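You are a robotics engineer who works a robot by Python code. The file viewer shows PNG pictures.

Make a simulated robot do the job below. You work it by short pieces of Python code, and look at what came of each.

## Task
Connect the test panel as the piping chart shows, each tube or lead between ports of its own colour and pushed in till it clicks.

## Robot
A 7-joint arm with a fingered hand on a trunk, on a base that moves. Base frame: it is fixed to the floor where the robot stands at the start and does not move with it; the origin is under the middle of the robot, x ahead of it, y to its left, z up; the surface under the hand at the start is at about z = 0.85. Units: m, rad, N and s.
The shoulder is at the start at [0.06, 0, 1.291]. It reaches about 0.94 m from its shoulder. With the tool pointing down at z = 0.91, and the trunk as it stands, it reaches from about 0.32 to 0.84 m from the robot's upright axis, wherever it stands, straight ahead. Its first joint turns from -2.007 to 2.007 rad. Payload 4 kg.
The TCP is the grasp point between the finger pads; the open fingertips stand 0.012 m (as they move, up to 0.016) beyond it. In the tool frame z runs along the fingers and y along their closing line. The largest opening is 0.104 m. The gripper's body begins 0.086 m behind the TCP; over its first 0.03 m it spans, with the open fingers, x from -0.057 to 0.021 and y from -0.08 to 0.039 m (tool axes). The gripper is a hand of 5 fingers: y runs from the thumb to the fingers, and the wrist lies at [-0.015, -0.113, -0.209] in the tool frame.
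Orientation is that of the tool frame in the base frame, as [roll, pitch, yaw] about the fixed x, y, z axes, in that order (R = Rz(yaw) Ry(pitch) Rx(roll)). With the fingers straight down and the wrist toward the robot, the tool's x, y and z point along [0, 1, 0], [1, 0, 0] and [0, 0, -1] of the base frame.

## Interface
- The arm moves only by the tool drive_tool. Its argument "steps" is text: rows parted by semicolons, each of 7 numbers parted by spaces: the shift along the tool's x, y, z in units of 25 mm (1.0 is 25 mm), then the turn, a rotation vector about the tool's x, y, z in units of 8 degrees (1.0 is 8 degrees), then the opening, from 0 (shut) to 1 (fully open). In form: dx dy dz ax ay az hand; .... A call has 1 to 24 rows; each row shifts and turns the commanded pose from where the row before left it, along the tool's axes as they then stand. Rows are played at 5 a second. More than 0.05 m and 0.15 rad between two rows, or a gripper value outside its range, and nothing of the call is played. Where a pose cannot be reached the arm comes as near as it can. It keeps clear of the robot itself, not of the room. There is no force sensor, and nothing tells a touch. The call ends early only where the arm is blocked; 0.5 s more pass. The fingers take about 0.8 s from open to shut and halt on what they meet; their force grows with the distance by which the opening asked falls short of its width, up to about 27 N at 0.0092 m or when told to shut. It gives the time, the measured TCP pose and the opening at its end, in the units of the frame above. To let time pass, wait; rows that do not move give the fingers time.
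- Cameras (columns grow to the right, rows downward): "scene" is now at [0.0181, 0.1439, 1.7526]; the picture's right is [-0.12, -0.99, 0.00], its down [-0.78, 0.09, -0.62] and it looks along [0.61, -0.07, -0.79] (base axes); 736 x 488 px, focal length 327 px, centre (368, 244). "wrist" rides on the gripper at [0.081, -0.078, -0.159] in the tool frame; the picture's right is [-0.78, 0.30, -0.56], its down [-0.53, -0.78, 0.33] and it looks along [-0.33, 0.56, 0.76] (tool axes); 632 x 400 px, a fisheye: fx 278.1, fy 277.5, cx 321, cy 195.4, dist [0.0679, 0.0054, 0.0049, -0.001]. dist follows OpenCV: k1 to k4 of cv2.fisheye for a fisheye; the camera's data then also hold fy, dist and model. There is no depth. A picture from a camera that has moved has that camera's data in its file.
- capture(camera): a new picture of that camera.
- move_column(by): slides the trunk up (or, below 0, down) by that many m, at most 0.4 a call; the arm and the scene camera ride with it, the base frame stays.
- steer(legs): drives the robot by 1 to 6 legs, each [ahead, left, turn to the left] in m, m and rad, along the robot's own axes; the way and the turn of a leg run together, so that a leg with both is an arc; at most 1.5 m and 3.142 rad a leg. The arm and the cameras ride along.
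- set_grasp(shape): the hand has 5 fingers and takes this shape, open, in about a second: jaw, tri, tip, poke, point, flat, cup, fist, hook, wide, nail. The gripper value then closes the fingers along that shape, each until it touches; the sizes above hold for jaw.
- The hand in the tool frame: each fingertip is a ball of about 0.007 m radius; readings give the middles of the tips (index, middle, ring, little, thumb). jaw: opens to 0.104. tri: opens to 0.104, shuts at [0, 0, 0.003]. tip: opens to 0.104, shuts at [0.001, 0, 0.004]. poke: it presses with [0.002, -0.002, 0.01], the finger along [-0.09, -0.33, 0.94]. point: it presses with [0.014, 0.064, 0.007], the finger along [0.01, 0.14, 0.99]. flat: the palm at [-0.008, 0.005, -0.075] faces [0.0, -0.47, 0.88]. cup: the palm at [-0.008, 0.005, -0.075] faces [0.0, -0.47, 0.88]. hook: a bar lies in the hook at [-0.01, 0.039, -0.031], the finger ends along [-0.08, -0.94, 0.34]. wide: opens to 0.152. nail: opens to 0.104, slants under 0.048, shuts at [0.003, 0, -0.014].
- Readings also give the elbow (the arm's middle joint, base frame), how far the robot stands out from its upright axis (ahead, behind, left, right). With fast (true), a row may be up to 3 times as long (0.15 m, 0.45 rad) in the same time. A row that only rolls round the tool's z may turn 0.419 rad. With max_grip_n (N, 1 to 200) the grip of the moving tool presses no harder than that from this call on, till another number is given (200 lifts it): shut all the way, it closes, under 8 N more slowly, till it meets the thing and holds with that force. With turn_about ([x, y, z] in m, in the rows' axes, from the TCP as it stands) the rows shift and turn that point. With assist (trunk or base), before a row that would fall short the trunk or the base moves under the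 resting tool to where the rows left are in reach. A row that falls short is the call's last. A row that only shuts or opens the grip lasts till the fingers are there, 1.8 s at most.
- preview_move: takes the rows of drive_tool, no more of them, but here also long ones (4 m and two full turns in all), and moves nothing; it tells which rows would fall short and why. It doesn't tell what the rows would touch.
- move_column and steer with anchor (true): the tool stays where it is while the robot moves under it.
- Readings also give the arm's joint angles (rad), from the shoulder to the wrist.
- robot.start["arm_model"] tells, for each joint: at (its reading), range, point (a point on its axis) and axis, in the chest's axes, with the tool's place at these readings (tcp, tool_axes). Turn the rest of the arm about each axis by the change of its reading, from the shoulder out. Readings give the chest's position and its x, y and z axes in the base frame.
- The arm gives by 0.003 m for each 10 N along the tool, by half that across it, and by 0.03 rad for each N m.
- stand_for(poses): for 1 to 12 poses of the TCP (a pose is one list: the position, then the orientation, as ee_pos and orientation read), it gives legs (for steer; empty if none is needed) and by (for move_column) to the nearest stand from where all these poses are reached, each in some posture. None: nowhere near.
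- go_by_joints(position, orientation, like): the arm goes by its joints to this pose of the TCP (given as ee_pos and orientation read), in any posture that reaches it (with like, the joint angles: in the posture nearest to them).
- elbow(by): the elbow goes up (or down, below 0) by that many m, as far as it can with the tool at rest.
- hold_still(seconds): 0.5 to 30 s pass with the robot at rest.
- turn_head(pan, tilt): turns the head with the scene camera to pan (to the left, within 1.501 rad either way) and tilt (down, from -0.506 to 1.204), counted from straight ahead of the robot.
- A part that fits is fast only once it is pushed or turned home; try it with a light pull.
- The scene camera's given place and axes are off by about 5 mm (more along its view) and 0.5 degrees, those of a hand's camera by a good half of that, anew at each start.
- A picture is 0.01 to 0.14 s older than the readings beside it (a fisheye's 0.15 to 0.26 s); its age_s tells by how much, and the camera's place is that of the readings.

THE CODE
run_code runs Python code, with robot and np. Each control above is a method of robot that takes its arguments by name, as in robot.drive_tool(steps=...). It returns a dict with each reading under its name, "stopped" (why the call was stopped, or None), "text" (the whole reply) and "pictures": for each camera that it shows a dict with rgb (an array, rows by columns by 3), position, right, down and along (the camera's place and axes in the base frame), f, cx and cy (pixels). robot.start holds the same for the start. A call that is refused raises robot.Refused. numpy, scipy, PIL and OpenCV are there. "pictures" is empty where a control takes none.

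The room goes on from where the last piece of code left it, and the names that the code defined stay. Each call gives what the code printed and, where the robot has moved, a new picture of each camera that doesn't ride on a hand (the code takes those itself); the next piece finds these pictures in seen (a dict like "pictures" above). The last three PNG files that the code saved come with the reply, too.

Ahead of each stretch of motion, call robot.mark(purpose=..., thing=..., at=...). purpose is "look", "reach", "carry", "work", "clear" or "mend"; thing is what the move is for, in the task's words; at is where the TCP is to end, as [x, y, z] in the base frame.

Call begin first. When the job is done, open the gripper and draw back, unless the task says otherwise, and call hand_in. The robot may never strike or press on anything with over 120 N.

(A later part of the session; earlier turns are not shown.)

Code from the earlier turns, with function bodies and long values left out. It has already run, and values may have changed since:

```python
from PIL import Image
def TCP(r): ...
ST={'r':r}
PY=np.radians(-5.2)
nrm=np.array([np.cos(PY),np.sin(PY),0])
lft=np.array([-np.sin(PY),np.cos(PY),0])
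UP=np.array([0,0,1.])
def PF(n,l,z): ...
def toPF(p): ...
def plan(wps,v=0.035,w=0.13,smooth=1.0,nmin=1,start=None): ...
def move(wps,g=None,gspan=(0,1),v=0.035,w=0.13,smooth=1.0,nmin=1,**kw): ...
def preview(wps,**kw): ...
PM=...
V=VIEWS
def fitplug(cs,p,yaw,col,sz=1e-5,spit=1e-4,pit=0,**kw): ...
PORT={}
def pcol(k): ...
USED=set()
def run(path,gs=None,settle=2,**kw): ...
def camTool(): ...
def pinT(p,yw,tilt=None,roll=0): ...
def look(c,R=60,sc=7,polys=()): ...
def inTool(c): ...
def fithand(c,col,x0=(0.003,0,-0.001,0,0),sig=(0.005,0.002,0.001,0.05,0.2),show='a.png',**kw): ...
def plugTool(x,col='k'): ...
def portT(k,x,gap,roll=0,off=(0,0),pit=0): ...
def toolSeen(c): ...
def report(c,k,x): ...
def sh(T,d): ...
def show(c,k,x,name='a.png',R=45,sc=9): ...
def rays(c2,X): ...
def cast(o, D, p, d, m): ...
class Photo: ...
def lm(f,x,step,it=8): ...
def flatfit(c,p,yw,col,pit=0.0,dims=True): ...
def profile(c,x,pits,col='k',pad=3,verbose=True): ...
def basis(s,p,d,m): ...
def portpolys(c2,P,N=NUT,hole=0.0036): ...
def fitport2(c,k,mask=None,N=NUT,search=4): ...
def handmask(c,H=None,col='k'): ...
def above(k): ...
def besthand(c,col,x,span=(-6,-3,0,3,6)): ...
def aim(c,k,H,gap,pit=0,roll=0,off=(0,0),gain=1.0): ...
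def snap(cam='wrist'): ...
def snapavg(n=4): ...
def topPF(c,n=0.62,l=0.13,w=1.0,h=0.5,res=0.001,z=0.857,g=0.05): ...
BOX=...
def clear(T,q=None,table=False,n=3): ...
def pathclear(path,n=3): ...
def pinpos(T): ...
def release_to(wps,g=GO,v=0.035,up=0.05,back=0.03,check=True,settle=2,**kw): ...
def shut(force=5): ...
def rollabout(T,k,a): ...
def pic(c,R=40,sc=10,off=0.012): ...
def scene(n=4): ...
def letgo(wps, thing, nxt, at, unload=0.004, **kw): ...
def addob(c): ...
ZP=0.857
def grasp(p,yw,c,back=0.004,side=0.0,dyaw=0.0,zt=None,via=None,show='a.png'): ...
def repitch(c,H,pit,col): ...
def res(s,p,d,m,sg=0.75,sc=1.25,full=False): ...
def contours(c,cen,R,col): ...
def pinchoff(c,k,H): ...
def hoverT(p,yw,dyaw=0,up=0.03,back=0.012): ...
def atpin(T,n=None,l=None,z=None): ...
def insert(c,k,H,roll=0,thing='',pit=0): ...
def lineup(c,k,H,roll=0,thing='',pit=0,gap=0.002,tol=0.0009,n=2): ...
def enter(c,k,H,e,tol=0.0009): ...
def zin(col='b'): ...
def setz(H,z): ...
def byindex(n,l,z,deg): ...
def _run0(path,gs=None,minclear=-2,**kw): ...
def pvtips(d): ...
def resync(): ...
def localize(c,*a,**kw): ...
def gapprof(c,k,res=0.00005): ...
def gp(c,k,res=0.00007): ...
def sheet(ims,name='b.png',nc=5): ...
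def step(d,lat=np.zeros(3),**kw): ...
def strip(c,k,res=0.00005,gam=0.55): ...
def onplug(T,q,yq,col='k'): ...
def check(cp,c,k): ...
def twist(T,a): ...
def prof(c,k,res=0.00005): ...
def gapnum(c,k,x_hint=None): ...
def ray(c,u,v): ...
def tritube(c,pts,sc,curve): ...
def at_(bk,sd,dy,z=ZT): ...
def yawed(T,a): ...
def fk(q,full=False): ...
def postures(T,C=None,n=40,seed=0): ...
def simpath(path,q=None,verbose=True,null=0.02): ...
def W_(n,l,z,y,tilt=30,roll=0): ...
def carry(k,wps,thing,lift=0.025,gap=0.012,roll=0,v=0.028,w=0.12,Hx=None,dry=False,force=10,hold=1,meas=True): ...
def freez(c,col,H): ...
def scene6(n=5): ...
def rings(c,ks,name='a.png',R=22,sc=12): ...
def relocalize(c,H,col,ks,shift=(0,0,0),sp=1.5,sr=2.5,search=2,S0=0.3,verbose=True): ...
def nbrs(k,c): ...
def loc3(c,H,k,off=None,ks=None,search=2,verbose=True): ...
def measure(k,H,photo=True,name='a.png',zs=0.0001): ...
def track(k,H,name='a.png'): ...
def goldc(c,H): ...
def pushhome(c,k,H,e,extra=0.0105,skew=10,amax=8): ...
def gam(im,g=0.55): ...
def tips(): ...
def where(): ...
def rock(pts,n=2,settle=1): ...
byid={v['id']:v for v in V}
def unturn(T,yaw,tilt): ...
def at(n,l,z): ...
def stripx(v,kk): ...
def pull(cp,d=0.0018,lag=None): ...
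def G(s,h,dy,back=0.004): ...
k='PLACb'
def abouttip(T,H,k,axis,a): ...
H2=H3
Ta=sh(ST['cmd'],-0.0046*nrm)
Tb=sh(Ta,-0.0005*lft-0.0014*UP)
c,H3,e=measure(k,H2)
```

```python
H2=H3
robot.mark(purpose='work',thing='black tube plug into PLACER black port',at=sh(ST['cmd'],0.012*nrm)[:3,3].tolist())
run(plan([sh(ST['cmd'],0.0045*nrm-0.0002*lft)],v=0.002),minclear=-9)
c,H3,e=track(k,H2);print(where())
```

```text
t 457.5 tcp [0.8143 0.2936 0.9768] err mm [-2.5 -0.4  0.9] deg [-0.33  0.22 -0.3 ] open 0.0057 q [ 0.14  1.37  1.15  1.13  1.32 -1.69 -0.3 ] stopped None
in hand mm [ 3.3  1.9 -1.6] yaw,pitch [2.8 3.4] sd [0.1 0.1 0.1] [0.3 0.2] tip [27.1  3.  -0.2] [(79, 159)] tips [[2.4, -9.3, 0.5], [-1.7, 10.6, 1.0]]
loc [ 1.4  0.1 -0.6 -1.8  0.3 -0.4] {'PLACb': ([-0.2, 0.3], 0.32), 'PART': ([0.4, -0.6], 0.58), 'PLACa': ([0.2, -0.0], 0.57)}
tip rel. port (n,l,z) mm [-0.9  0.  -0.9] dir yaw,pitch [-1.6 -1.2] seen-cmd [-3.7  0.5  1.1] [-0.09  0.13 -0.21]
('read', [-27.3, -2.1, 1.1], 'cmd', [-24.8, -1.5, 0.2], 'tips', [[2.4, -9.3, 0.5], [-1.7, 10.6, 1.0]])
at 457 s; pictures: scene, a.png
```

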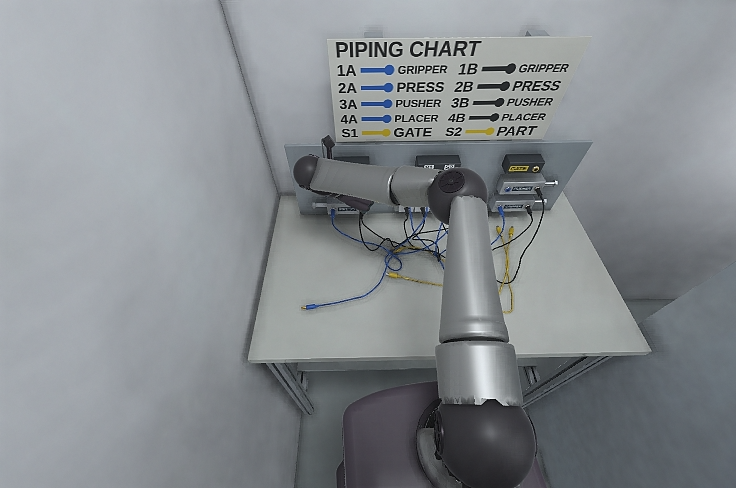

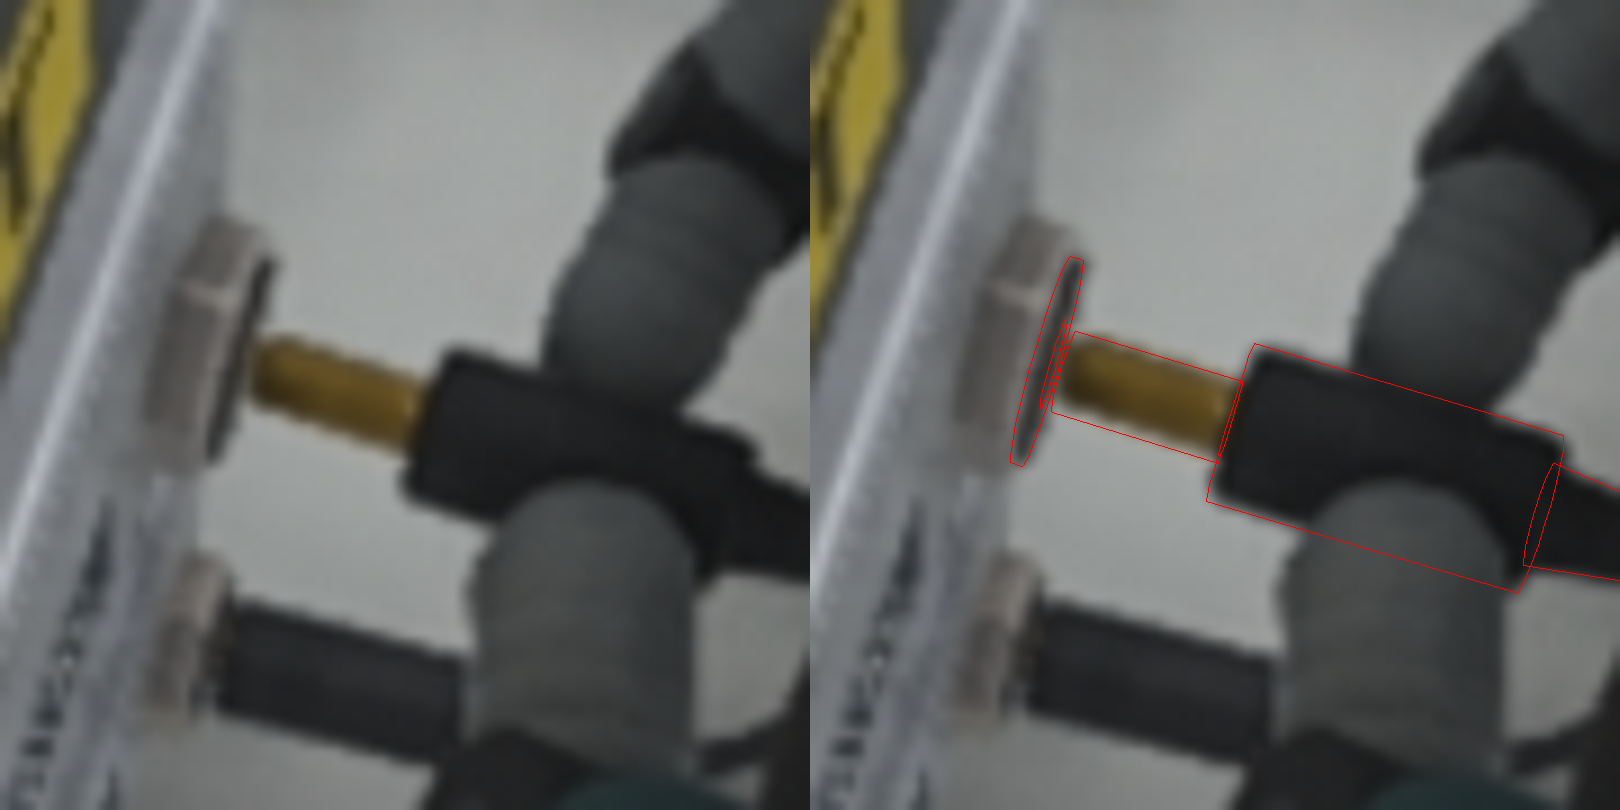

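```python
for v in V[-18:]:
    if v['cam']=='wrist':
        print(v['id'],np.round((toPF(pinpos(v['cmd']))-toPF(PORT[k]))*1000,1),np.round((toPF(pinpos(TCP(v['r'])))-toPF(PORT[k]))*1000,1),'d' in v, round(v['r']['opening']*1000,1) if 'opening' in v['r'] else v['r'].keys())
print(PM)
```

```text
264 [-291.6   30.1 -102.7] [-291.6   29.9 -103.7] False 23.8
265 [-312.2   30.1 -133.9] [-311.8   31.5 -130.4] False 24.1
266 [-312.2   30.1 -133.9] [-311.8   31.5 -130.4] False 24.1
267 [-313.9   30.6 -135.9] [-311.9   31.4 -130.9] False 24.6
268 [-42.5  -1.4   2.1] [-43.7  -0.3   0.3] True 5.1
269 [-31.7  -2.9   3.4] [-32.   -2.    1.4] True 5.5
270 [-26.5  -3.7   3.8] [-29.1  -3.2   3.7] True 5.7
271 [-29.1  -3.1   1.9] [-30.9  -3.6   1.8] True 5.4
272 [-30.9  -1.9   2.4] [-32.6  -0.1   1.8] True 5.8
273 [-24.7  -1.9   1.9] [-29.2  -1.2   0.1] True 5.9
274 [-24.7  -1.9   1.9] [-29.2  -1.2   0.1] False 5.9
275 [-28.9  -2.7   2.1] [-30.5  -2.2   1.8] True 5.3
276 [-29.2  -1.7   1.9] [-31.5  -1.7   2.1] True 5.4
277 [-29.2  -0.6   1.6] [-31.1  -0.5   1.8] True 5.4
278 [-24.7  -0.8   1.6] [-28.7  -0.5   2. ] True 6.3
279 [-29.3  -1.3   0.2] [-29.3  -1.5  -1. ] True 5.5
280 [-24.8  -1.5   0.2] [-27.3  -2.1   1.1] True 5.7
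{'t': {'rb': 0.0059, 'hb': 0.0115, 'rt': 0.00305, 'lt': 0.0124, 'rc': 0.0038, 'lc': 0.011}, 'y': {'rb': 0.0068, 'hb': 0.012, 'rt': 0.0044, 'lt': 0.009, 'rc': 0.004, 'lc': 0.011}}
at 457 s; pictures: none, as the robot has not moved
```

```python
sheet([strip(byid(i),k) for i in (270,271,273,277,278,279,280,272)],'a.png',2)
```

```text
Traceback (most recent call last):
  File "code277", line 1, in <module>
    sheet([strip(byid(i),k) for i in (270,271,273,277,278,279,280,272)],'a.png',2)
                 ~~~~^^^
TypeError: 'dict' object is not callable
at 457 s; pictures: none, as the robot has not moved
```

```python
byid={v['id']:v for v in V}
sheet([strip(byid[i],k) for i in (270,271,273,277,278,279,280,272)],'a.png',2)
```

```text
at 457 s; pictures: a.png
```

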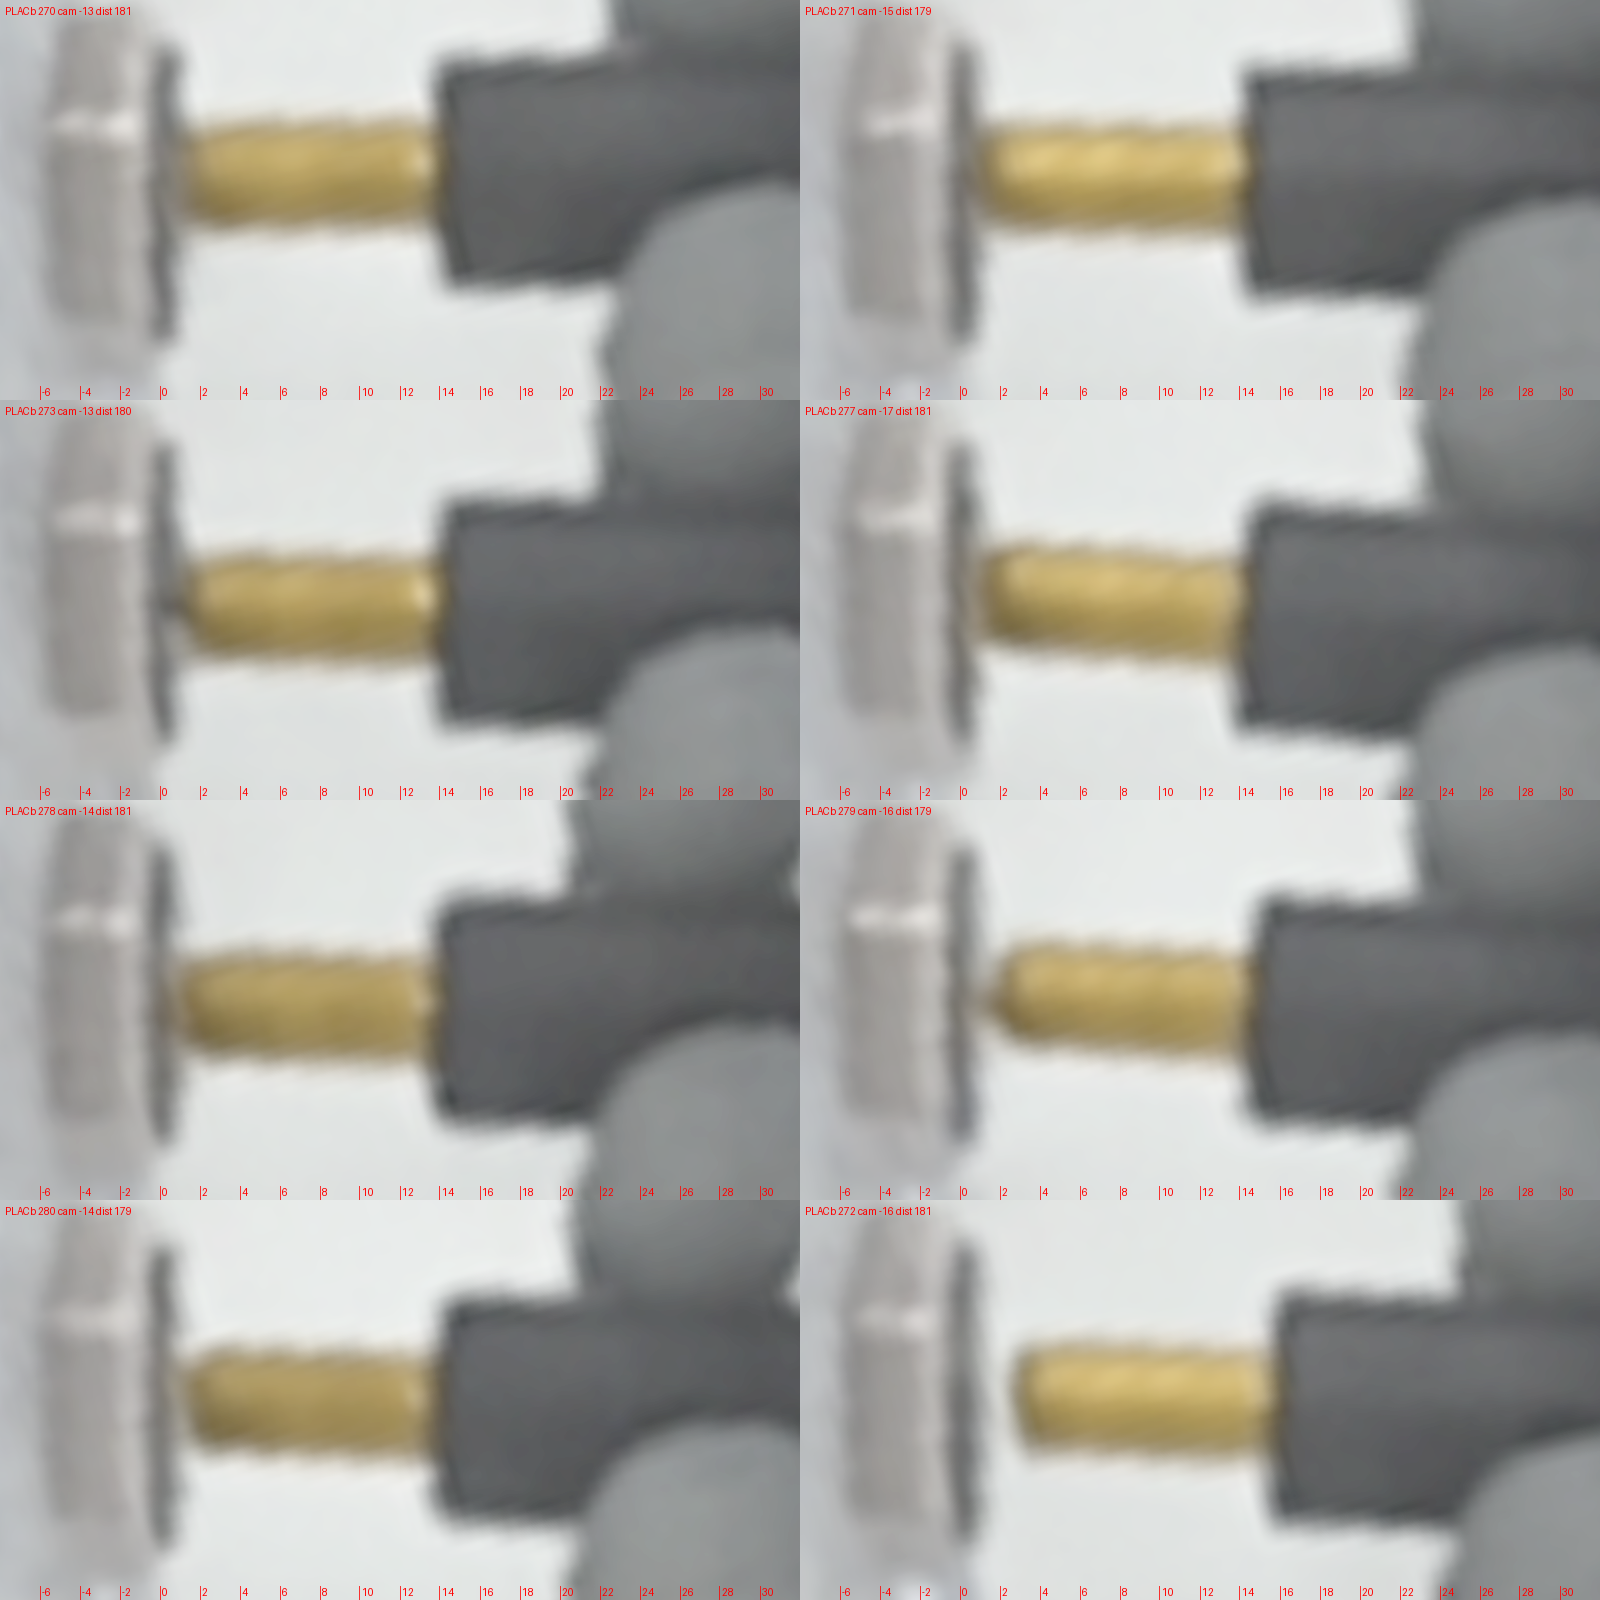

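```python
import io,contextlib
def quiet(f,*a,**kw):
    with contextlib.redirect_stdout(io.StringIO()):return f(*a,**kw)
def remeas(v,kk,H0=np.array([0.004,0.0017,-0.0015,0.07,0.07])):
    c=dict(v);col=pcol(kk);so=ST.get('seenoff')
    x=quiet(fithand,c,col,x0=H0,sig=(0.005,0.003,0.0001,0.2,0.15),show=None,gates=(6,3,2,1.2));x[2]=H0[2]
    x=quiet(besthand,c,col,x);loc3(c,x,kk,off=(-0.0026,0.001,0.0003),verbose=False);ST['seenoff']=so
    T=toolSeen(c);tip,d=plugTool(x,col);e=toPF(T[:3,:3]@tip+T[:3,3])-toPF(PORT[kk])+[0.0005,0,0];dd=toPF(T[:3,:3]@d)
    return c,x,e,dd
import time;t0=time.time();RM={}
for v in V:
    if v['cam']!='wrist' or 'cmd' not in v:continue
    for kk in ['PUSHb','PRESa','PRESb','GRIPa','GRIPb','4A','4B']:
        a=(toPF(pinpos(v['cmd']))-toPF(PORT[kk]))*1000
        if -34<a[0]<-19 and abs(a[1])<7 and abs(a[2])<7 and v['r']['opening']<0.008:
            try:
                c_,x,e_,dd=remeas(v,kk);RM[v['id']]=(c_,x,e_,dd,kk)
                print(v['id'],kk,'cmd',np.round(a,1),'e',np.round(e_*1000,1),'H',np.round(x[:3]*1e3,1),np.round(np.degrees(x[3:]),1),'dir',np.round(np.degrees([np.arctan2(dd[1],dd[0]),np.arcsin(dd[2])]),1),'open %.1f'%(v['r']['opening']*1e3))
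            except Exception as ex:print(v['id'],kk,ex)
    if time.time()-t0>200:print('cut');break
```

```text
33 GRIPb cmd [-30.2  -1.4   3.3] e [-2.   0.3  2.2] H [ 3.5  1.2 -1.5] [4.2 2.4] dir [-0.1 -0.9] open 6.6
34 GRIPb cmd [-24.7  -1.4   3.3] e [ 0.6 -0.6 -3.8] H [ 2.1  1.3 -1.5] [ -1.8 -10.8] dir [ -1.3 -15.4] open 6.6
38 GRIPb cmd [-19.2  -1.5   3.6] e [11.1  4.5  2.1] H [ 6.2  0.6 -1.5] [5.6 3.2] dir [1.  0.2] open 2.7
44 GRIPa cmd [-29.9  -1.3   5.5] e [ 0.1 -1.8 -3.5] H [ 7.4  3.  -1.5] [  3.6 -12.5] dir [ -6.6 -16.5] open 5.1
46 GRIPa cmd [-25.1  -0.7   5.1] e [ 5.4 -1.5 -3.8] H [ 8.6  1.7 -1.5] [  3.1 -11.5] dir [ -7.  -15.7] open 2.5
64 PUSHb cmd [-31.7  -1.6   4.2] e [-3.5  1.3  2.4] H [ 3.7  2.  -1.5] [5.7 3.2] dir [ 0.1 -0.8] open 5.3
65 PUSHb cmd [-24.9  -1.6   4.2] e [1.7 0.7 1.7] H [ 2.8  2.1 -1.5] [7.5 2.3] dir [ 2.1 -1.6] open 5.5
91 PRESa cmd [-30.   -2.4   3.3] e [-3.4  0.2  1.5] H [ 3.7  1.  -1.5] [-3.2  6.6] dir [-0.2  0.9] open 7.4
92 PRESa cmd [-23.3  -2.4   3.1] e [ 0.1 -1.6 -4.9] H [ 1.6  2.3 -1.5] [-10.6  -8.1] dir [ -5.7 -14.7] open 5.5
94 PRESa cmd [-19.7  -3.1   3.1] e [6.9 1.5 6.4] H [ 3.2  2.3 -1.5] [ 1.2 15.3] dir [ 2.6 10. ] open 2.5
95 PRESa cmd [-22.2  -3.1   3.1] e [9.2 1.1 3. ] H [ 4.4  2.  -1.5] [-0.1  7.7] dir [2.6 2.5] open 2.1
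109 PRESa cmd [-19.9  -2.4   1. ] e [12.5  0.3  0.7] H [ 5.4  1.3 -1.5] [6.1 8.2] dir [0.7 3.7] open 3.1
119 PRESb cmd [-31.1  -2.4   1.2] e [-4.   0.5  0. ] H [ 4.5  1.6 -1.5] [ 7.2 12.2] dir [0.8 4.1] open 5.9
120 PRESb cmd [-23.6  -2.7   1.3] e [1.6 2.3 2.9] H [ 3.5  1.4 -1.5] [10.4 18. ] dir [5.  9.2] open 5.8
131 PRESb cmd [-19.7  -1.8   2.5] e [12.5 -2.8 -3.1] H [ 4.4  1.6 -1.5] [-0.3 -8.3] dir [-8.6 -6.6] open 2.4
138 PRESb cmd [-21.7  -1.8   0.9] e [12.2 -3.9 -4.9] H [ 6.3  2.6 -1.5] [  4.6 -12.5] dir [-8.9 -8.3] open 2.4
139 PRESb cmd [-21.7  -1.8   0.9] e [11.   4.3  6.2] H [ 6.2  2.8 -1.5] [19.2 18. ] dir [11.5 18.8] open 2.4
140 PRESb cmd [-21.7  -4.3   0.9] e [ 9.3 -0.4 -0.5] H [ 4.9  2.7 -1.5] [11.9 -0.5] dir [0.5 2. ] open 1.9
141 PRESb cmd [-21.7  -4.3   0.9] e [9.2 0.3 1. ] H [ 4.9  2.9 -1.5] [12.4  3.3] dir [1.8 5.6] open 1.9
184 4B cmd [-28.6  -2.1   0.8] e [-2.   0.6 -0.2] H [ 3.6  0.8 -1.5] [5.2 2.8] dir [ 1.  -0.5] open 6.1
185 4B cmd [-26.5  -3.1   0.5] e [-1.4  0.2 -1.5] H [ 3.5  0.8 -1.5] [4.9 1.5] dir [ 1.4 -1.9] open 6.1
186 4B cmd [-26.3  -3.    1.3] e [-1.  -0.3 -0.3] H [ 3.4  0.8 -1.5] [4.6 0.8] dir [ 1.4 -2.6] open 6.1
187 4B cmd [-21.7  -2.4   0.7] e [ 2.   0.5 -6.9] H [ 2.6  0.6 -1.5] [ -2.5 -11.8] dir [  1.7 -17. ] open 4.9
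252 4A cmd [-27.6  -4.    2.2] e [-1.9 -1.5 -0.6] H [ 3.7  1.6 -1.5] [-6.4  8.5] dir [-2.8 -4.4] open 5.5
253 4A cmd [-26.9  -2.5   2.6] e [-1.6 -1.  -0.4] H [ 3.6  1.9 -1.5] [-8.2  9.4] dir [-4.7 -4.3] open 5.5
cut
at 457 s; pictures: none, as the robot has not moved
```

```python
robot.mark(purpose='mend',thing='black tube plug into PLACER black port',at=sh(ST['cmd'],-0.0045*nrm+0.0036*UP)[:3,3].tolist())
Ta=sh(ST['cmd'],-0.0046*nrm);Tb=sh(Ta,0.0019*lft+0.0038*UP)
move([Ta,Tb],v=0.004,smooth=0.3,minclear=-9)
c,H3,e=measure(k,H2);print(where())
```

```text
t 458.7 tcp [0.8108 0.2967 0.9803] err mm [-1.6  0.4  0.6] deg [-0.33  0.22 -0.3 ] open 0.005 q [ 0.14  1.36  1.16  1.15  1.33 -1.69 -0.29] stopped None
in hand mm [ 4.1  2.4 -1.6] yaw,pitch [-3.1 -3.2] sd [0.1 0.1 0.1] [0.6 1.2] tip [27.9  1.2 -2.9] [(89, 179)] tips [[2.3, -8.8, 0.3], [0.1, 12.4, 0.5]]
photo {-3: 38.0, 0: 0.0, 3: 1.0, 6: 21.0, 9: 47.0} -> mm [ 4.3  2.4 -1.6] yaw,pitch [-0.6  1.8]
loc [-0.4 -0.1  0.2 -0.8 -1.3 -0.3] {'PLACb': ([-0.2, 0.3], 0.34), 'PART': ([0.1, -0.4], 0.54), 'PLACa': ([0.2, -0.3], 0.54)}
tip rel. port (n,l,z) mm [-2.7  0.9  1.1] dir yaw,pitch [-4.9 -2.8] seen-cmd [-1.9  0.4  0.1] [-0.13  0.03 -0.14]
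('read', [-31.0, 0.7, 4.6], 'cmd', [-29.4, 0.4, 4.0], 'tips', [[2.3, -8.8, 0.3], [0.1, 12.4, 0.5]])
at 459 s; pictures: scene, a.png
```

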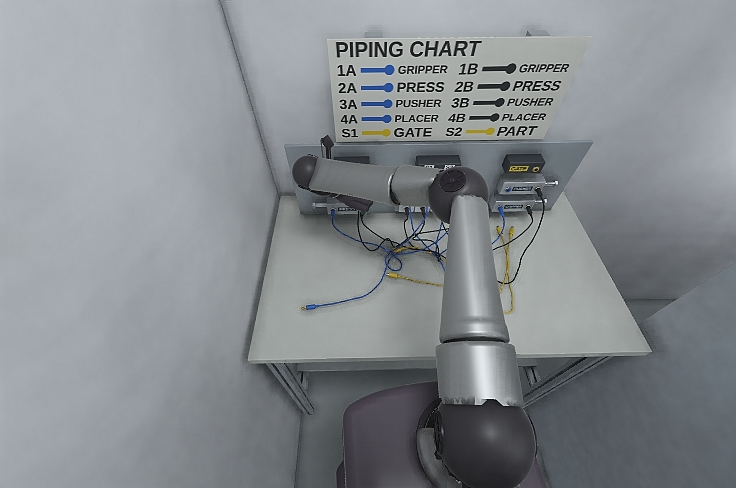

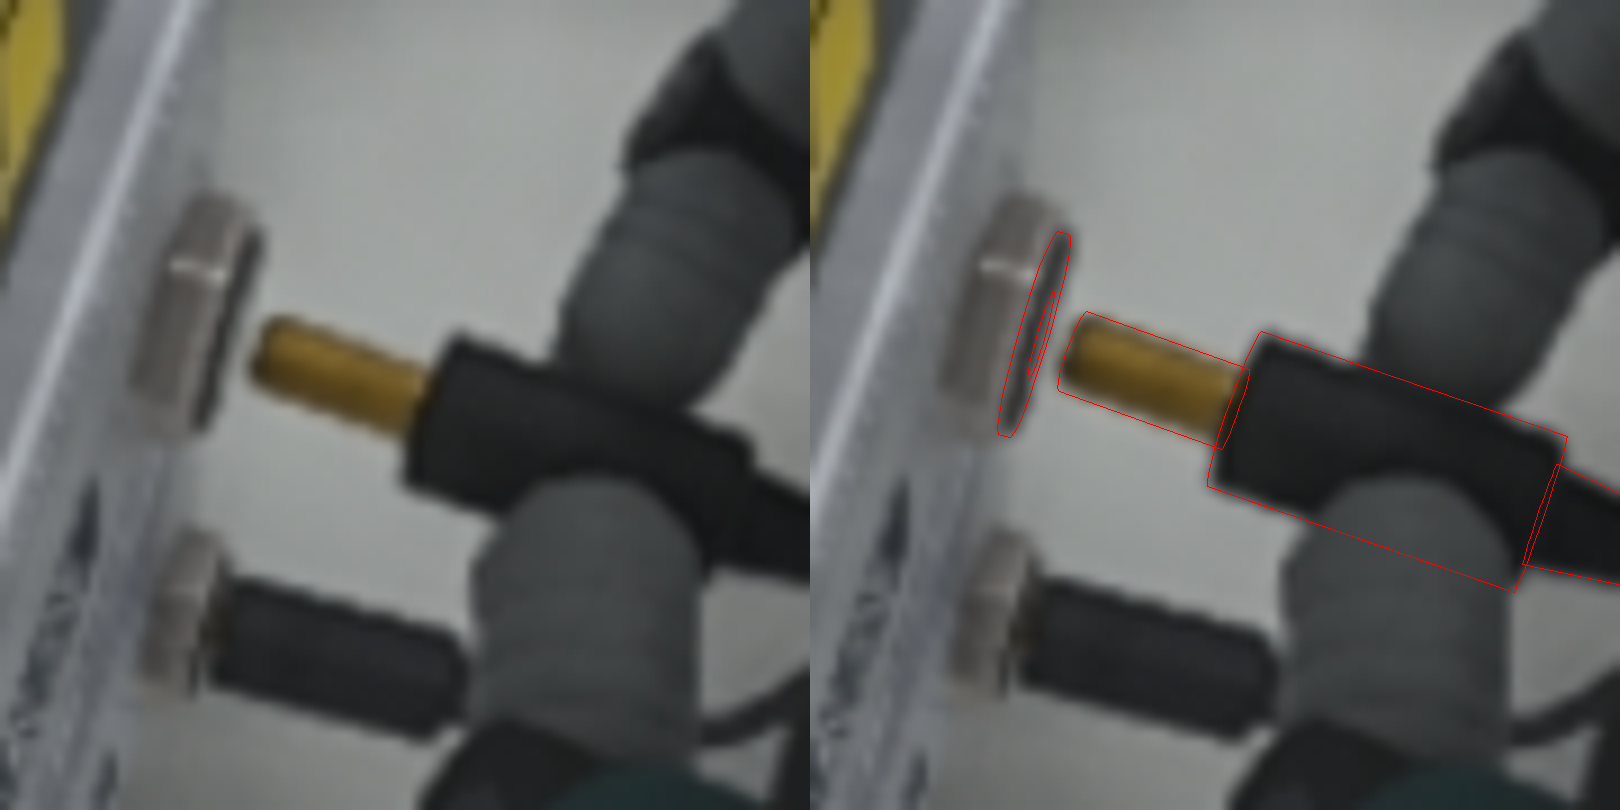

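```python
H2=H3
robot.mark(purpose='work',thing='black tube plug into PLACER black port',at=sh(ST['cmd'],0.012*nrm)[:3,3].tolist())
Ta=sh(ST['cmd'],0.0008*nrm+0.0005*UP-0.0003*lft)
run([Ta]+plan([sh(Ta,0.0047*nrm)],v=0.002,start=Ta),minclear=-9)
c,H3,e=track(k,H2);print(where())
```

```text
t 460.7 tcp [0.8161 0.2951 0.9802] err mm [-1.8 -0.5 -0. ] deg [-0.35  0.11 -0.3 ] open 0.0049 q [ 0.13  1.37  1.15  1.12  1.32 -1.69 -0.3 ] stopped None
in hand mm [ 4.   2.1 -1.6] yaw,pitch [2.3 1.8] sd [0.1 0.1 0.1] [0.3 0.2] tip [27.9  3.  -0.8] [(59, 158)] tips [[3.0, -9.6, 0.7], [0.1, 12.4, 0.5]]
loc [ 0.3 -0.4 -0.4 -0.8 -0.4 -0.2] {'PLACb': ([-0.1, 0.2], 0.38), 'PART': ([0.2, -0.5], 0.51), 'PLACa': ([0.1, -0.1], 0.55)}
tip rel. port (n,l,z) mm [2.5 1.  2.4] dir yaw,pitch [-2.  -2.7] seen-cmd [-2.  -0.1  0.8] [-0.16  0.03 -0.17]
('read', [-25.6, -0.4, 4.5], 'cmd', [-23.9, 0.1, 4.5], 'tips', [[3.0, -9.6, 0.7], [0.1, 12.4, 0.5]])
at 461 s; pictures: scene, a.png
```

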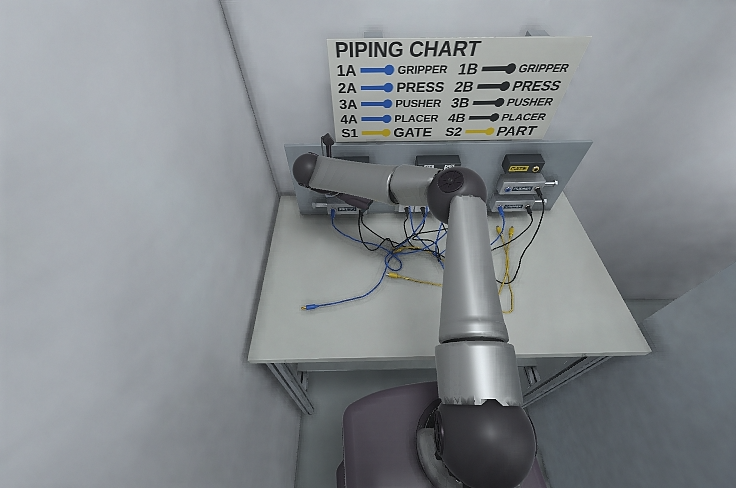

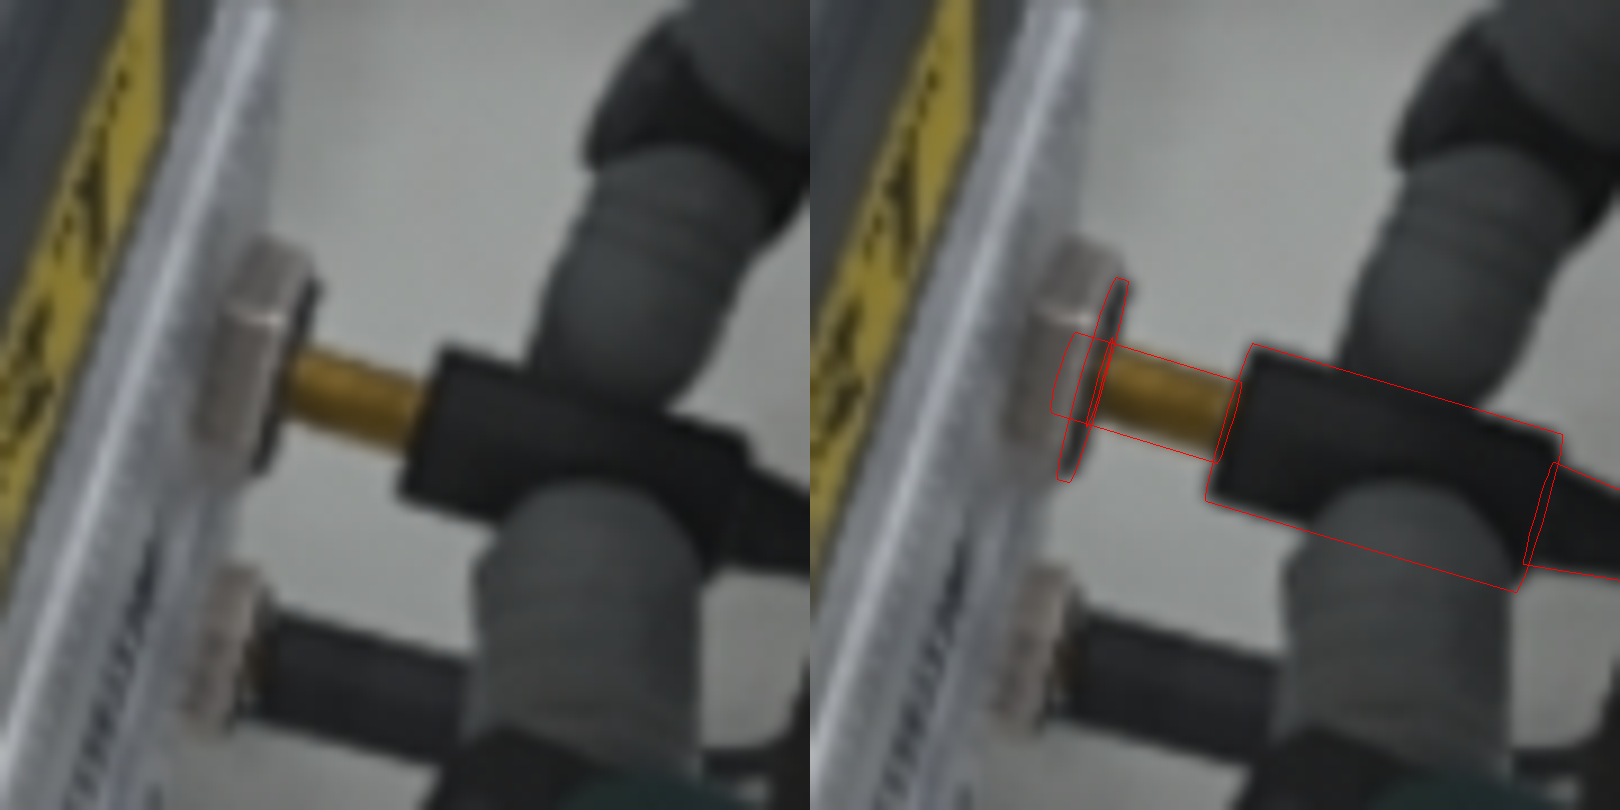

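```python
H2=H3;print(np.round(pinchoff(c,k,H2)*1000,1))
ST_off_views=[v['id'] for v in V[-5:-1]]
cp=pushhome(c,k,H2,e,extra=0.0105,skew=10,amax=5.5);print(where())
```

```text
[-25.9   2.    3.7]
pinch off [-2.   1.5  2. ] push 0.02042977154836836 turn -5.5 off -0.002052090279977666
real clear [(6, 'PLAC', 'tIP'), (16, 'PART', 'tMCP'), (21, 'chart', 'cam')]
t 464.0 tcp [0.83   0.2953 0.9787] err mm [-8.1  2.7  0.2] deg [-0.21  0.41  0.18] open 0.0049 q [ 0.07  1.4   1.14  0.96  1.34 -1.72 -0.32] stopped None
push lag 8.3
('read', [-11.7, 1.3, 3.0], 'cmd', [-3.5, -0.7, 2.8], 'tips', [[2.9, -9.7, -0.2], [-4.5, 11.0, 1.1]])
at 464 s; pictures: scene, b.png
```

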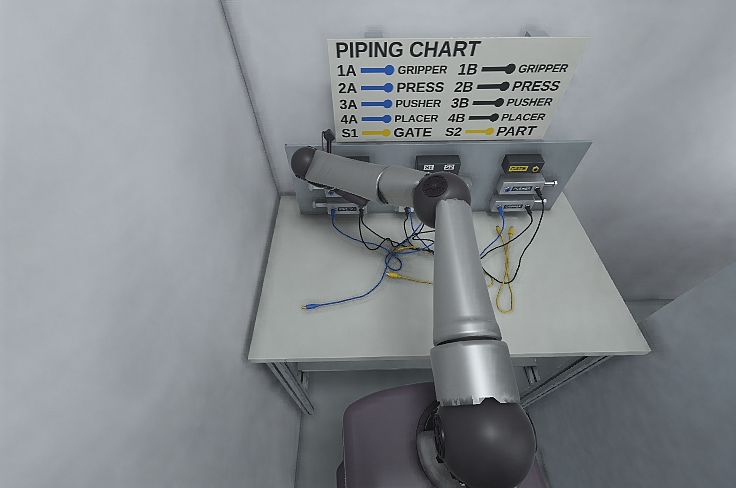

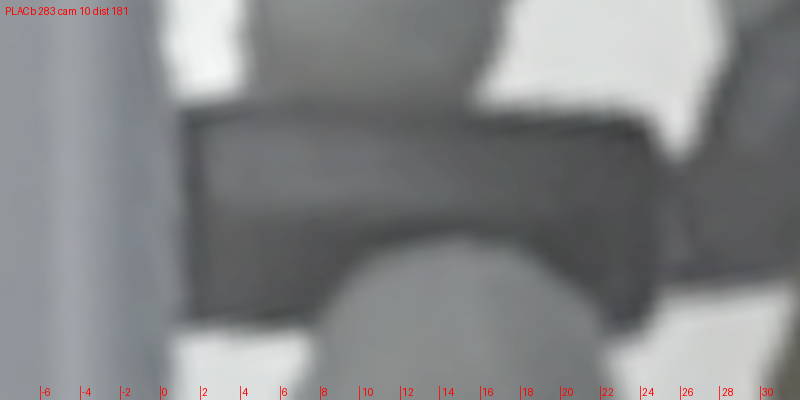

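```python
c=pull(cp,d=0.002,lag=None);print(where());Image.fromarray(c['rgb']).resize((1264,800),Image.LANCZOS).save('a.png')
```

```text
t 465.3 tcp [0.8284 0.2945 0.9785] err mm [-0.2  1.5 -0. ] deg [-0.17  0.16  0.23] open 0.0043 q [ 0.08  1.39  1.14  1.    1.35 -1.72 -0.3 ] stopped None
pull lag 1.7
('read', [-13.3, 0.4, 2.8], 'cmd', [-13.0, -1.2, 2.8], 'tips', [[2.9, -9.7, -0.2], [-3.1, 10.1, -0.1]])
at 465 s; pictures: scene, b.png, a.png
```

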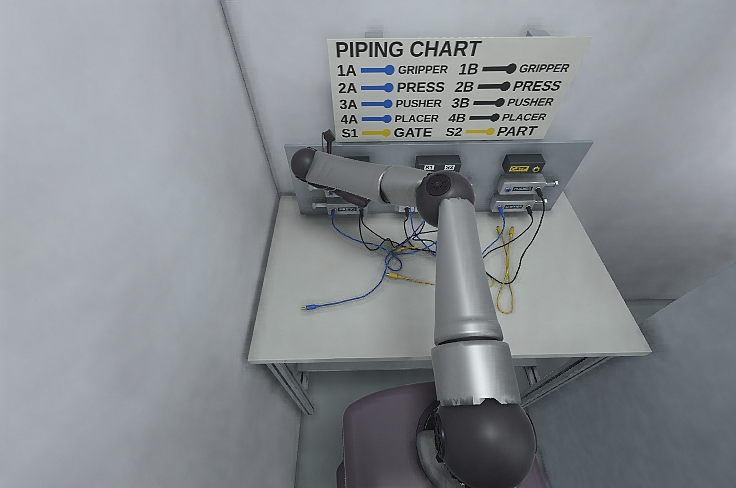

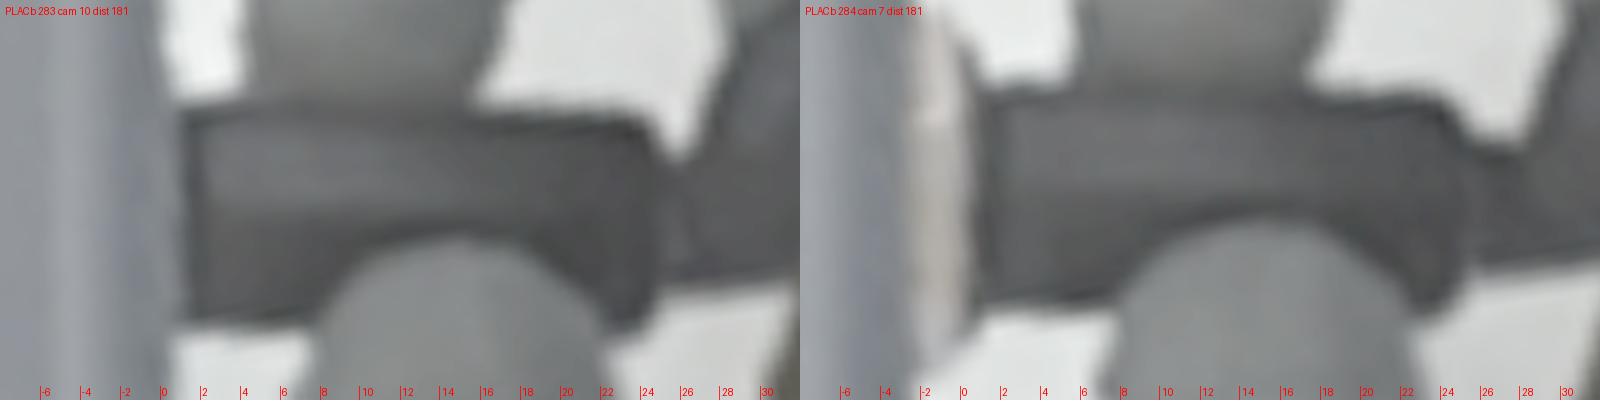

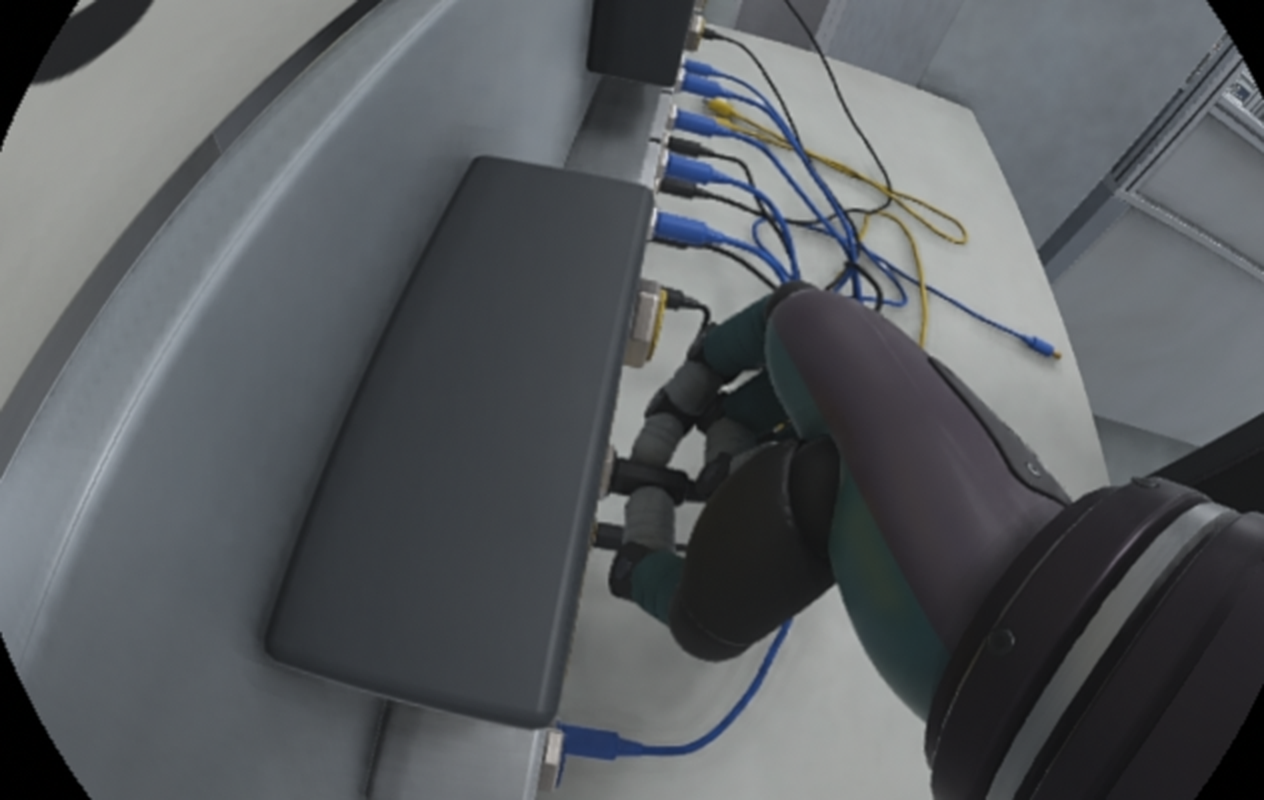

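```python
USED.add('PLACb')
sc_=scene6();topPF(sc_,n=0.63,l=0.19,w=0.9,h=0.54,res=0.00056).save('a.png')
```

```text
at 465 s; pictures: a.png
```

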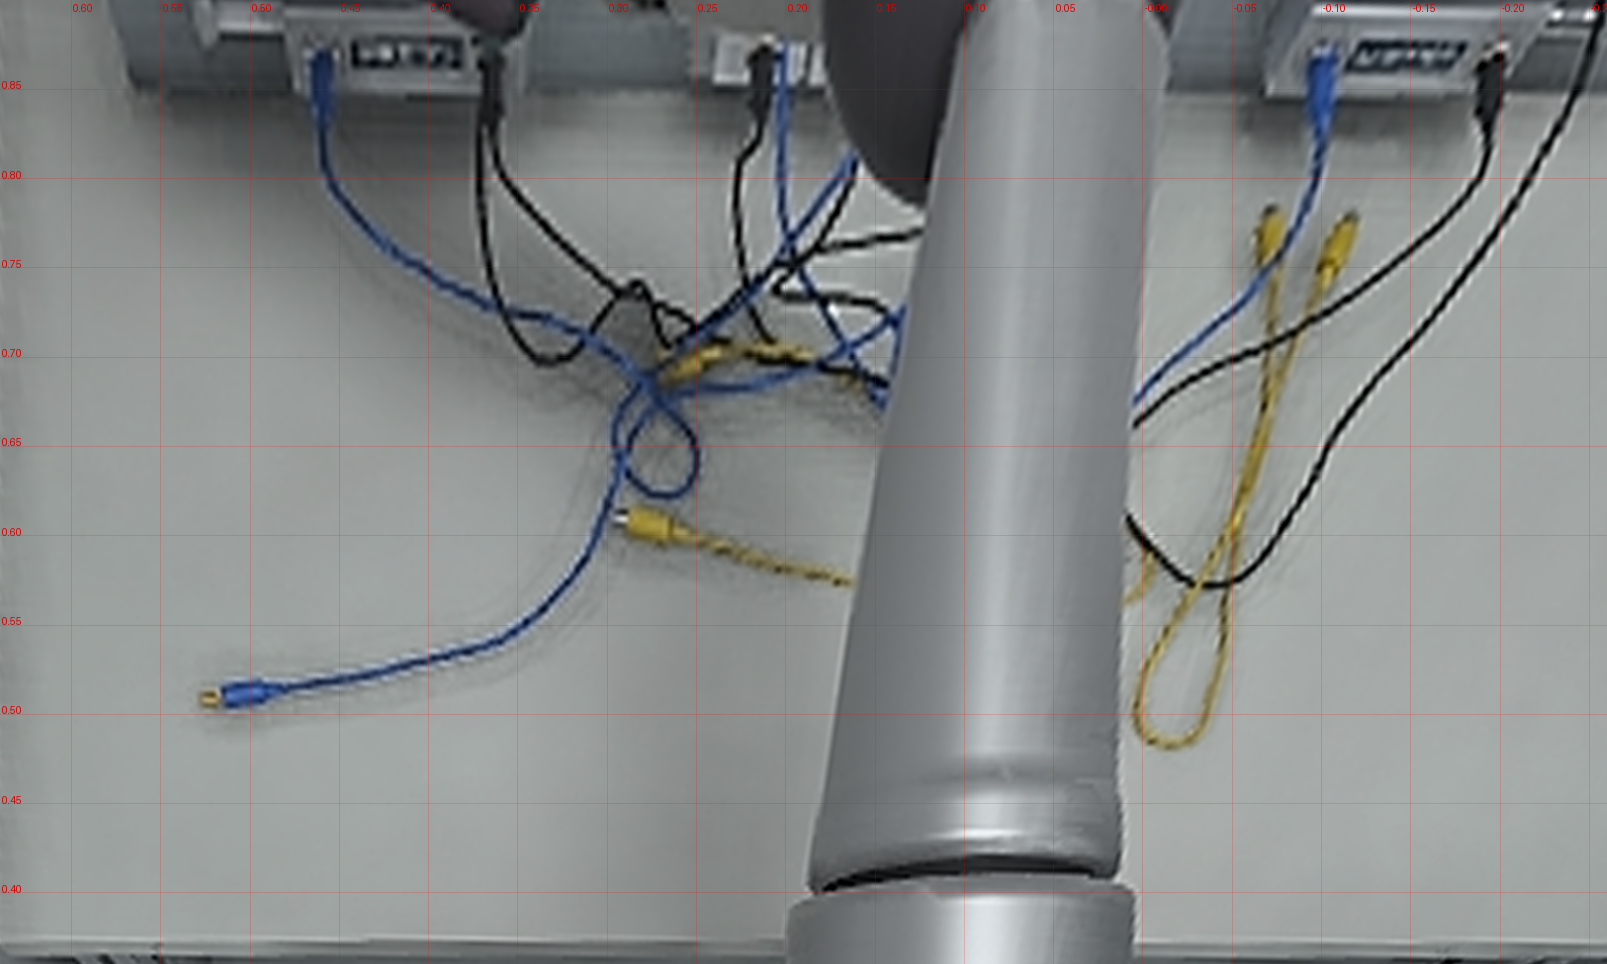

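```python
p=PF(0.5115,0.504,ZP);yw=PY+np.radians(98)
Th=hoverT(p,yw,np.radians(-3),0.03,0.02)
W=[W_(0.68,0.39,1.01,15),W_(0.57,0.45,0.95,65),Th]
T0_=sh(ST['cmd'],0.002*nrm);Ta=sh(T0_,-0.012*nrm+0.013*UP);Tb=sh(T0_,-0.04*nrm+0.03*UP)
pth=plan([Ta,Tb]+W,smooth=0.8,start=T0_,w=0.14,v=0.038);print(len(pth),pathclear(pth))
print(preview(pth))
```

```text
16 [(16, 'PLAC', 'tIP', 0), (20, 'plugPLACb', 'iDIP', 0), (23, 'PART', 'tMCP', 0)]
every row is in reach
fingertips at the last pose, as now bent (base frame): [[0.562, 0.437, 0.886], [0.551, 0.403, 0.919], [0.55, 0.386, 0.918], [0.548, 0.373, 0.916], [0.542, 0.432, 0.886]]
at 465 s; pictures: scene
```

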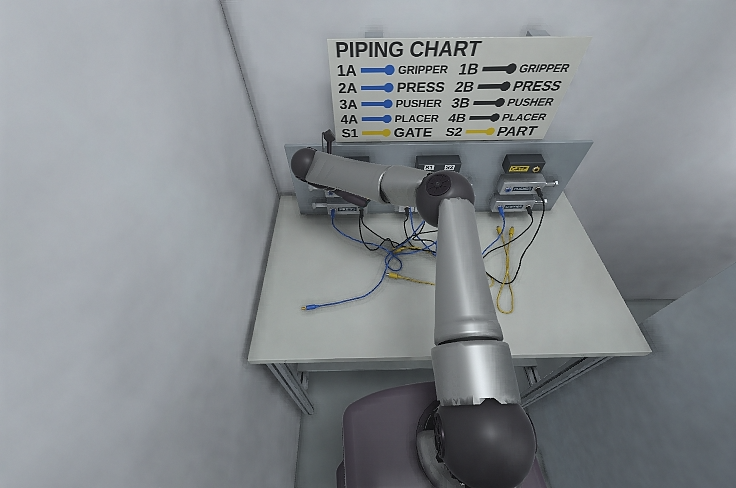

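```python
qs=simpath(pth);print(BOX)
```

```text
[0.786 0.363 1.004] [ 0.06  1.29  0.99  1.05  1.52 -1.65 -0.26] dq 0.17 err 0.0000 [(16, 'PLAC', 'tIP')]
[0.76  0.365 1.017] [ 0.05  1.16  0.87  1.2   1.65 -1.57 -0.21] dq 0.15 err 0.0000 [(33, 'plugPLACb', 'iDIP')]
[0.734 0.372 1.018] [ 0.03  1.04  0.77  1.38  1.7  -1.45 -0.16] dq 0.18 err 0.0000 [(48, 'plugPLACb', 'iDIP')]
[0.709 0.38  1.014] [-0.01  0.94  0.67  1.54  1.69 -1.31 -0.13] dq 0.17 err 0.0000 [(63, 'plugPLACb', 'iDIP')]
[0.686 0.389 1.01 ] [-0.06  0.87  0.6   1.69  1.65 -1.19 -0.08] dq 0.14 err 0.0000 [(80, 'plugPLACb', 'iDIP')]
[0.666 0.398 1.002] [-0.11  0.81  0.53  1.8   1.57 -1.07 -0.04] dq 0.12 err 0.0000 [(94, 'plugPLACb', 'iDIP')]
[0.648 0.407 0.993] [-0.15  0.78  0.47  1.9   1.48 -0.96 -0.  ] dq 0.11 err 0.0000 [(103, 'plugPLACb', 'iPIP')]
[0.631 0.416 0.984] [-0.19  0.75  0.42  1.98  1.35 -0.87  0.05] dq 0.13 err 0.0000 [(113, 'plugPLACb', 'iPIP')]
[0.614 0.426 0.974] [-0.22  0.74  0.37  2.05  1.19 -0.8   0.13] dq 0.16 err 0.0000 [(125, 'plugPLACb', 'iPIP')]
[0.597 0.435 0.965] [-0.24  0.74  0.34  2.11  1.   -0.76  0.21] dq 0.19 err 0.0000 [(136, 'wall', 'cam')]
[0.579 0.445 0.955] [-0.24  0.76  0.33  2.16  0.81 -0.74  0.29] dq 0.20 err 0.0000 [(137, 'wall', 'cam')]
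[0.564 0.453 0.942] [-0.21  0.79  0.33  2.19  0.6  -0.74  0.35] dq 0.20 err 0.0000 [(139, 'wall', 'cam')]
[0.549 0.461 0.926] [-0.17  0.85  0.34  2.2   0.4  -0.76  0.37] dq 0.20 err 0.0000 [(142, 'wall', 'cam')]
[0.535 0.469 0.909] [-0.13  0.91  0.35  2.21  0.22 -0.78  0.37] dq 0.18 err 0.0000 [(146, 'wall', 'cam')]
[0.521 0.477 0.894] [-0.08  0.97  0.37  2.2   0.07 -0.78  0.34] dq 0.15 err 0.0000 [(149, 'wall', 'cam')]
[0.515 0.48  0.887] [-0.06  1.    0.38  2.19  0.   -0.77  0.32] dq 0.07 err 0.0000 [(150, 'wall', 'cam')]
{'board': (0.873, 1, -0.285, 0.585, 0.8, 1.13), 'chart': (0.858, 1, -0.115, 0.42, 1.125, 1.39), 'valve': (0.8135, 1, 0.05, 0.253, 0.895, 1.008), 'vbase': (0.822, 1, 0.038, 0.265, 0.893, 1.012), 'S': (0.8135, 1, 0.095, 0.21, 1.036, 1.09), 'GATE': (0.8135, 1, -0.137, -0.038, 1.047, 1.087), 'PART': (0.8135, 1, 0.342, 0.441, 1.047, 1.087), 'PUSH': (0.8135, 1, -0.171, -0.047, 0.971, 1.012), 'GRIP': (0.8135, 1, -0.171, -0.047, 0.896, 0.937), 'PLAC': (0.8135, 1, 0.35, 0.474, 0.971, 1.012), 'PRES': (0.8135, 1, 0.35, 0.474, 0.896, 0.937), 'rodR': (0.83, 0.86, -0.22, -0.17, 0.905, 1.003), 'rodL': (0.83, 0.86, 0.474, 0.525, 0.905, 1.003), 'wall': (-1, 2, 0.64, 2, 0, 3)}
at 465 s; pictures: none, as the robot has not moved
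```

```python
letgo(W,'black tube at PLACER','blue tube plug for PLACER',Th[:3,3],up=0.03,back=0.04,unload=0.002,w=0.14,v=0.038)
c=snapavg(3);p,yw,_=fitplug([c],p,yw,'b',gates=(8,6,3,2,1.2));print(toPF(p),np.degrees(yw-PY))
```

```text
clear [(16, 'PLAC', 'tIP', 0), (20, 'plugPLACb', 'iDIP', 0), (23, 'PART', 'tMCP', 0)] 16
t 466.7 tcp [0.829  0.2937 0.9791] err mm [-1.6  0.9  0.6] deg [-0.17  0.16  0.12] open 0.0219 q [ 0.08  1.4   1.14  0.99  1.35 -1.72 -0.3 ] stopped None
t 470.4 tcp [0.5525 0.4408 0.8728] err mm [-2.   1.1 -0.6] deg [-0.44  0.08 -0.15] open 0.0233 q [ 0.44  1.36  0.89  2.18  0.27 -0.86 -0.49] stopped None
plug [0.5492 0.4604 0.857 ] yaw 94.2 pitch 0.0 sd mm [0.06 0.11 0.01] deg [0.3 0. ] [(79, 174)]
[0.5078 0.5057 0.857 ] 99.0926196723656
at 470 s; pictures: scene, a.png
```

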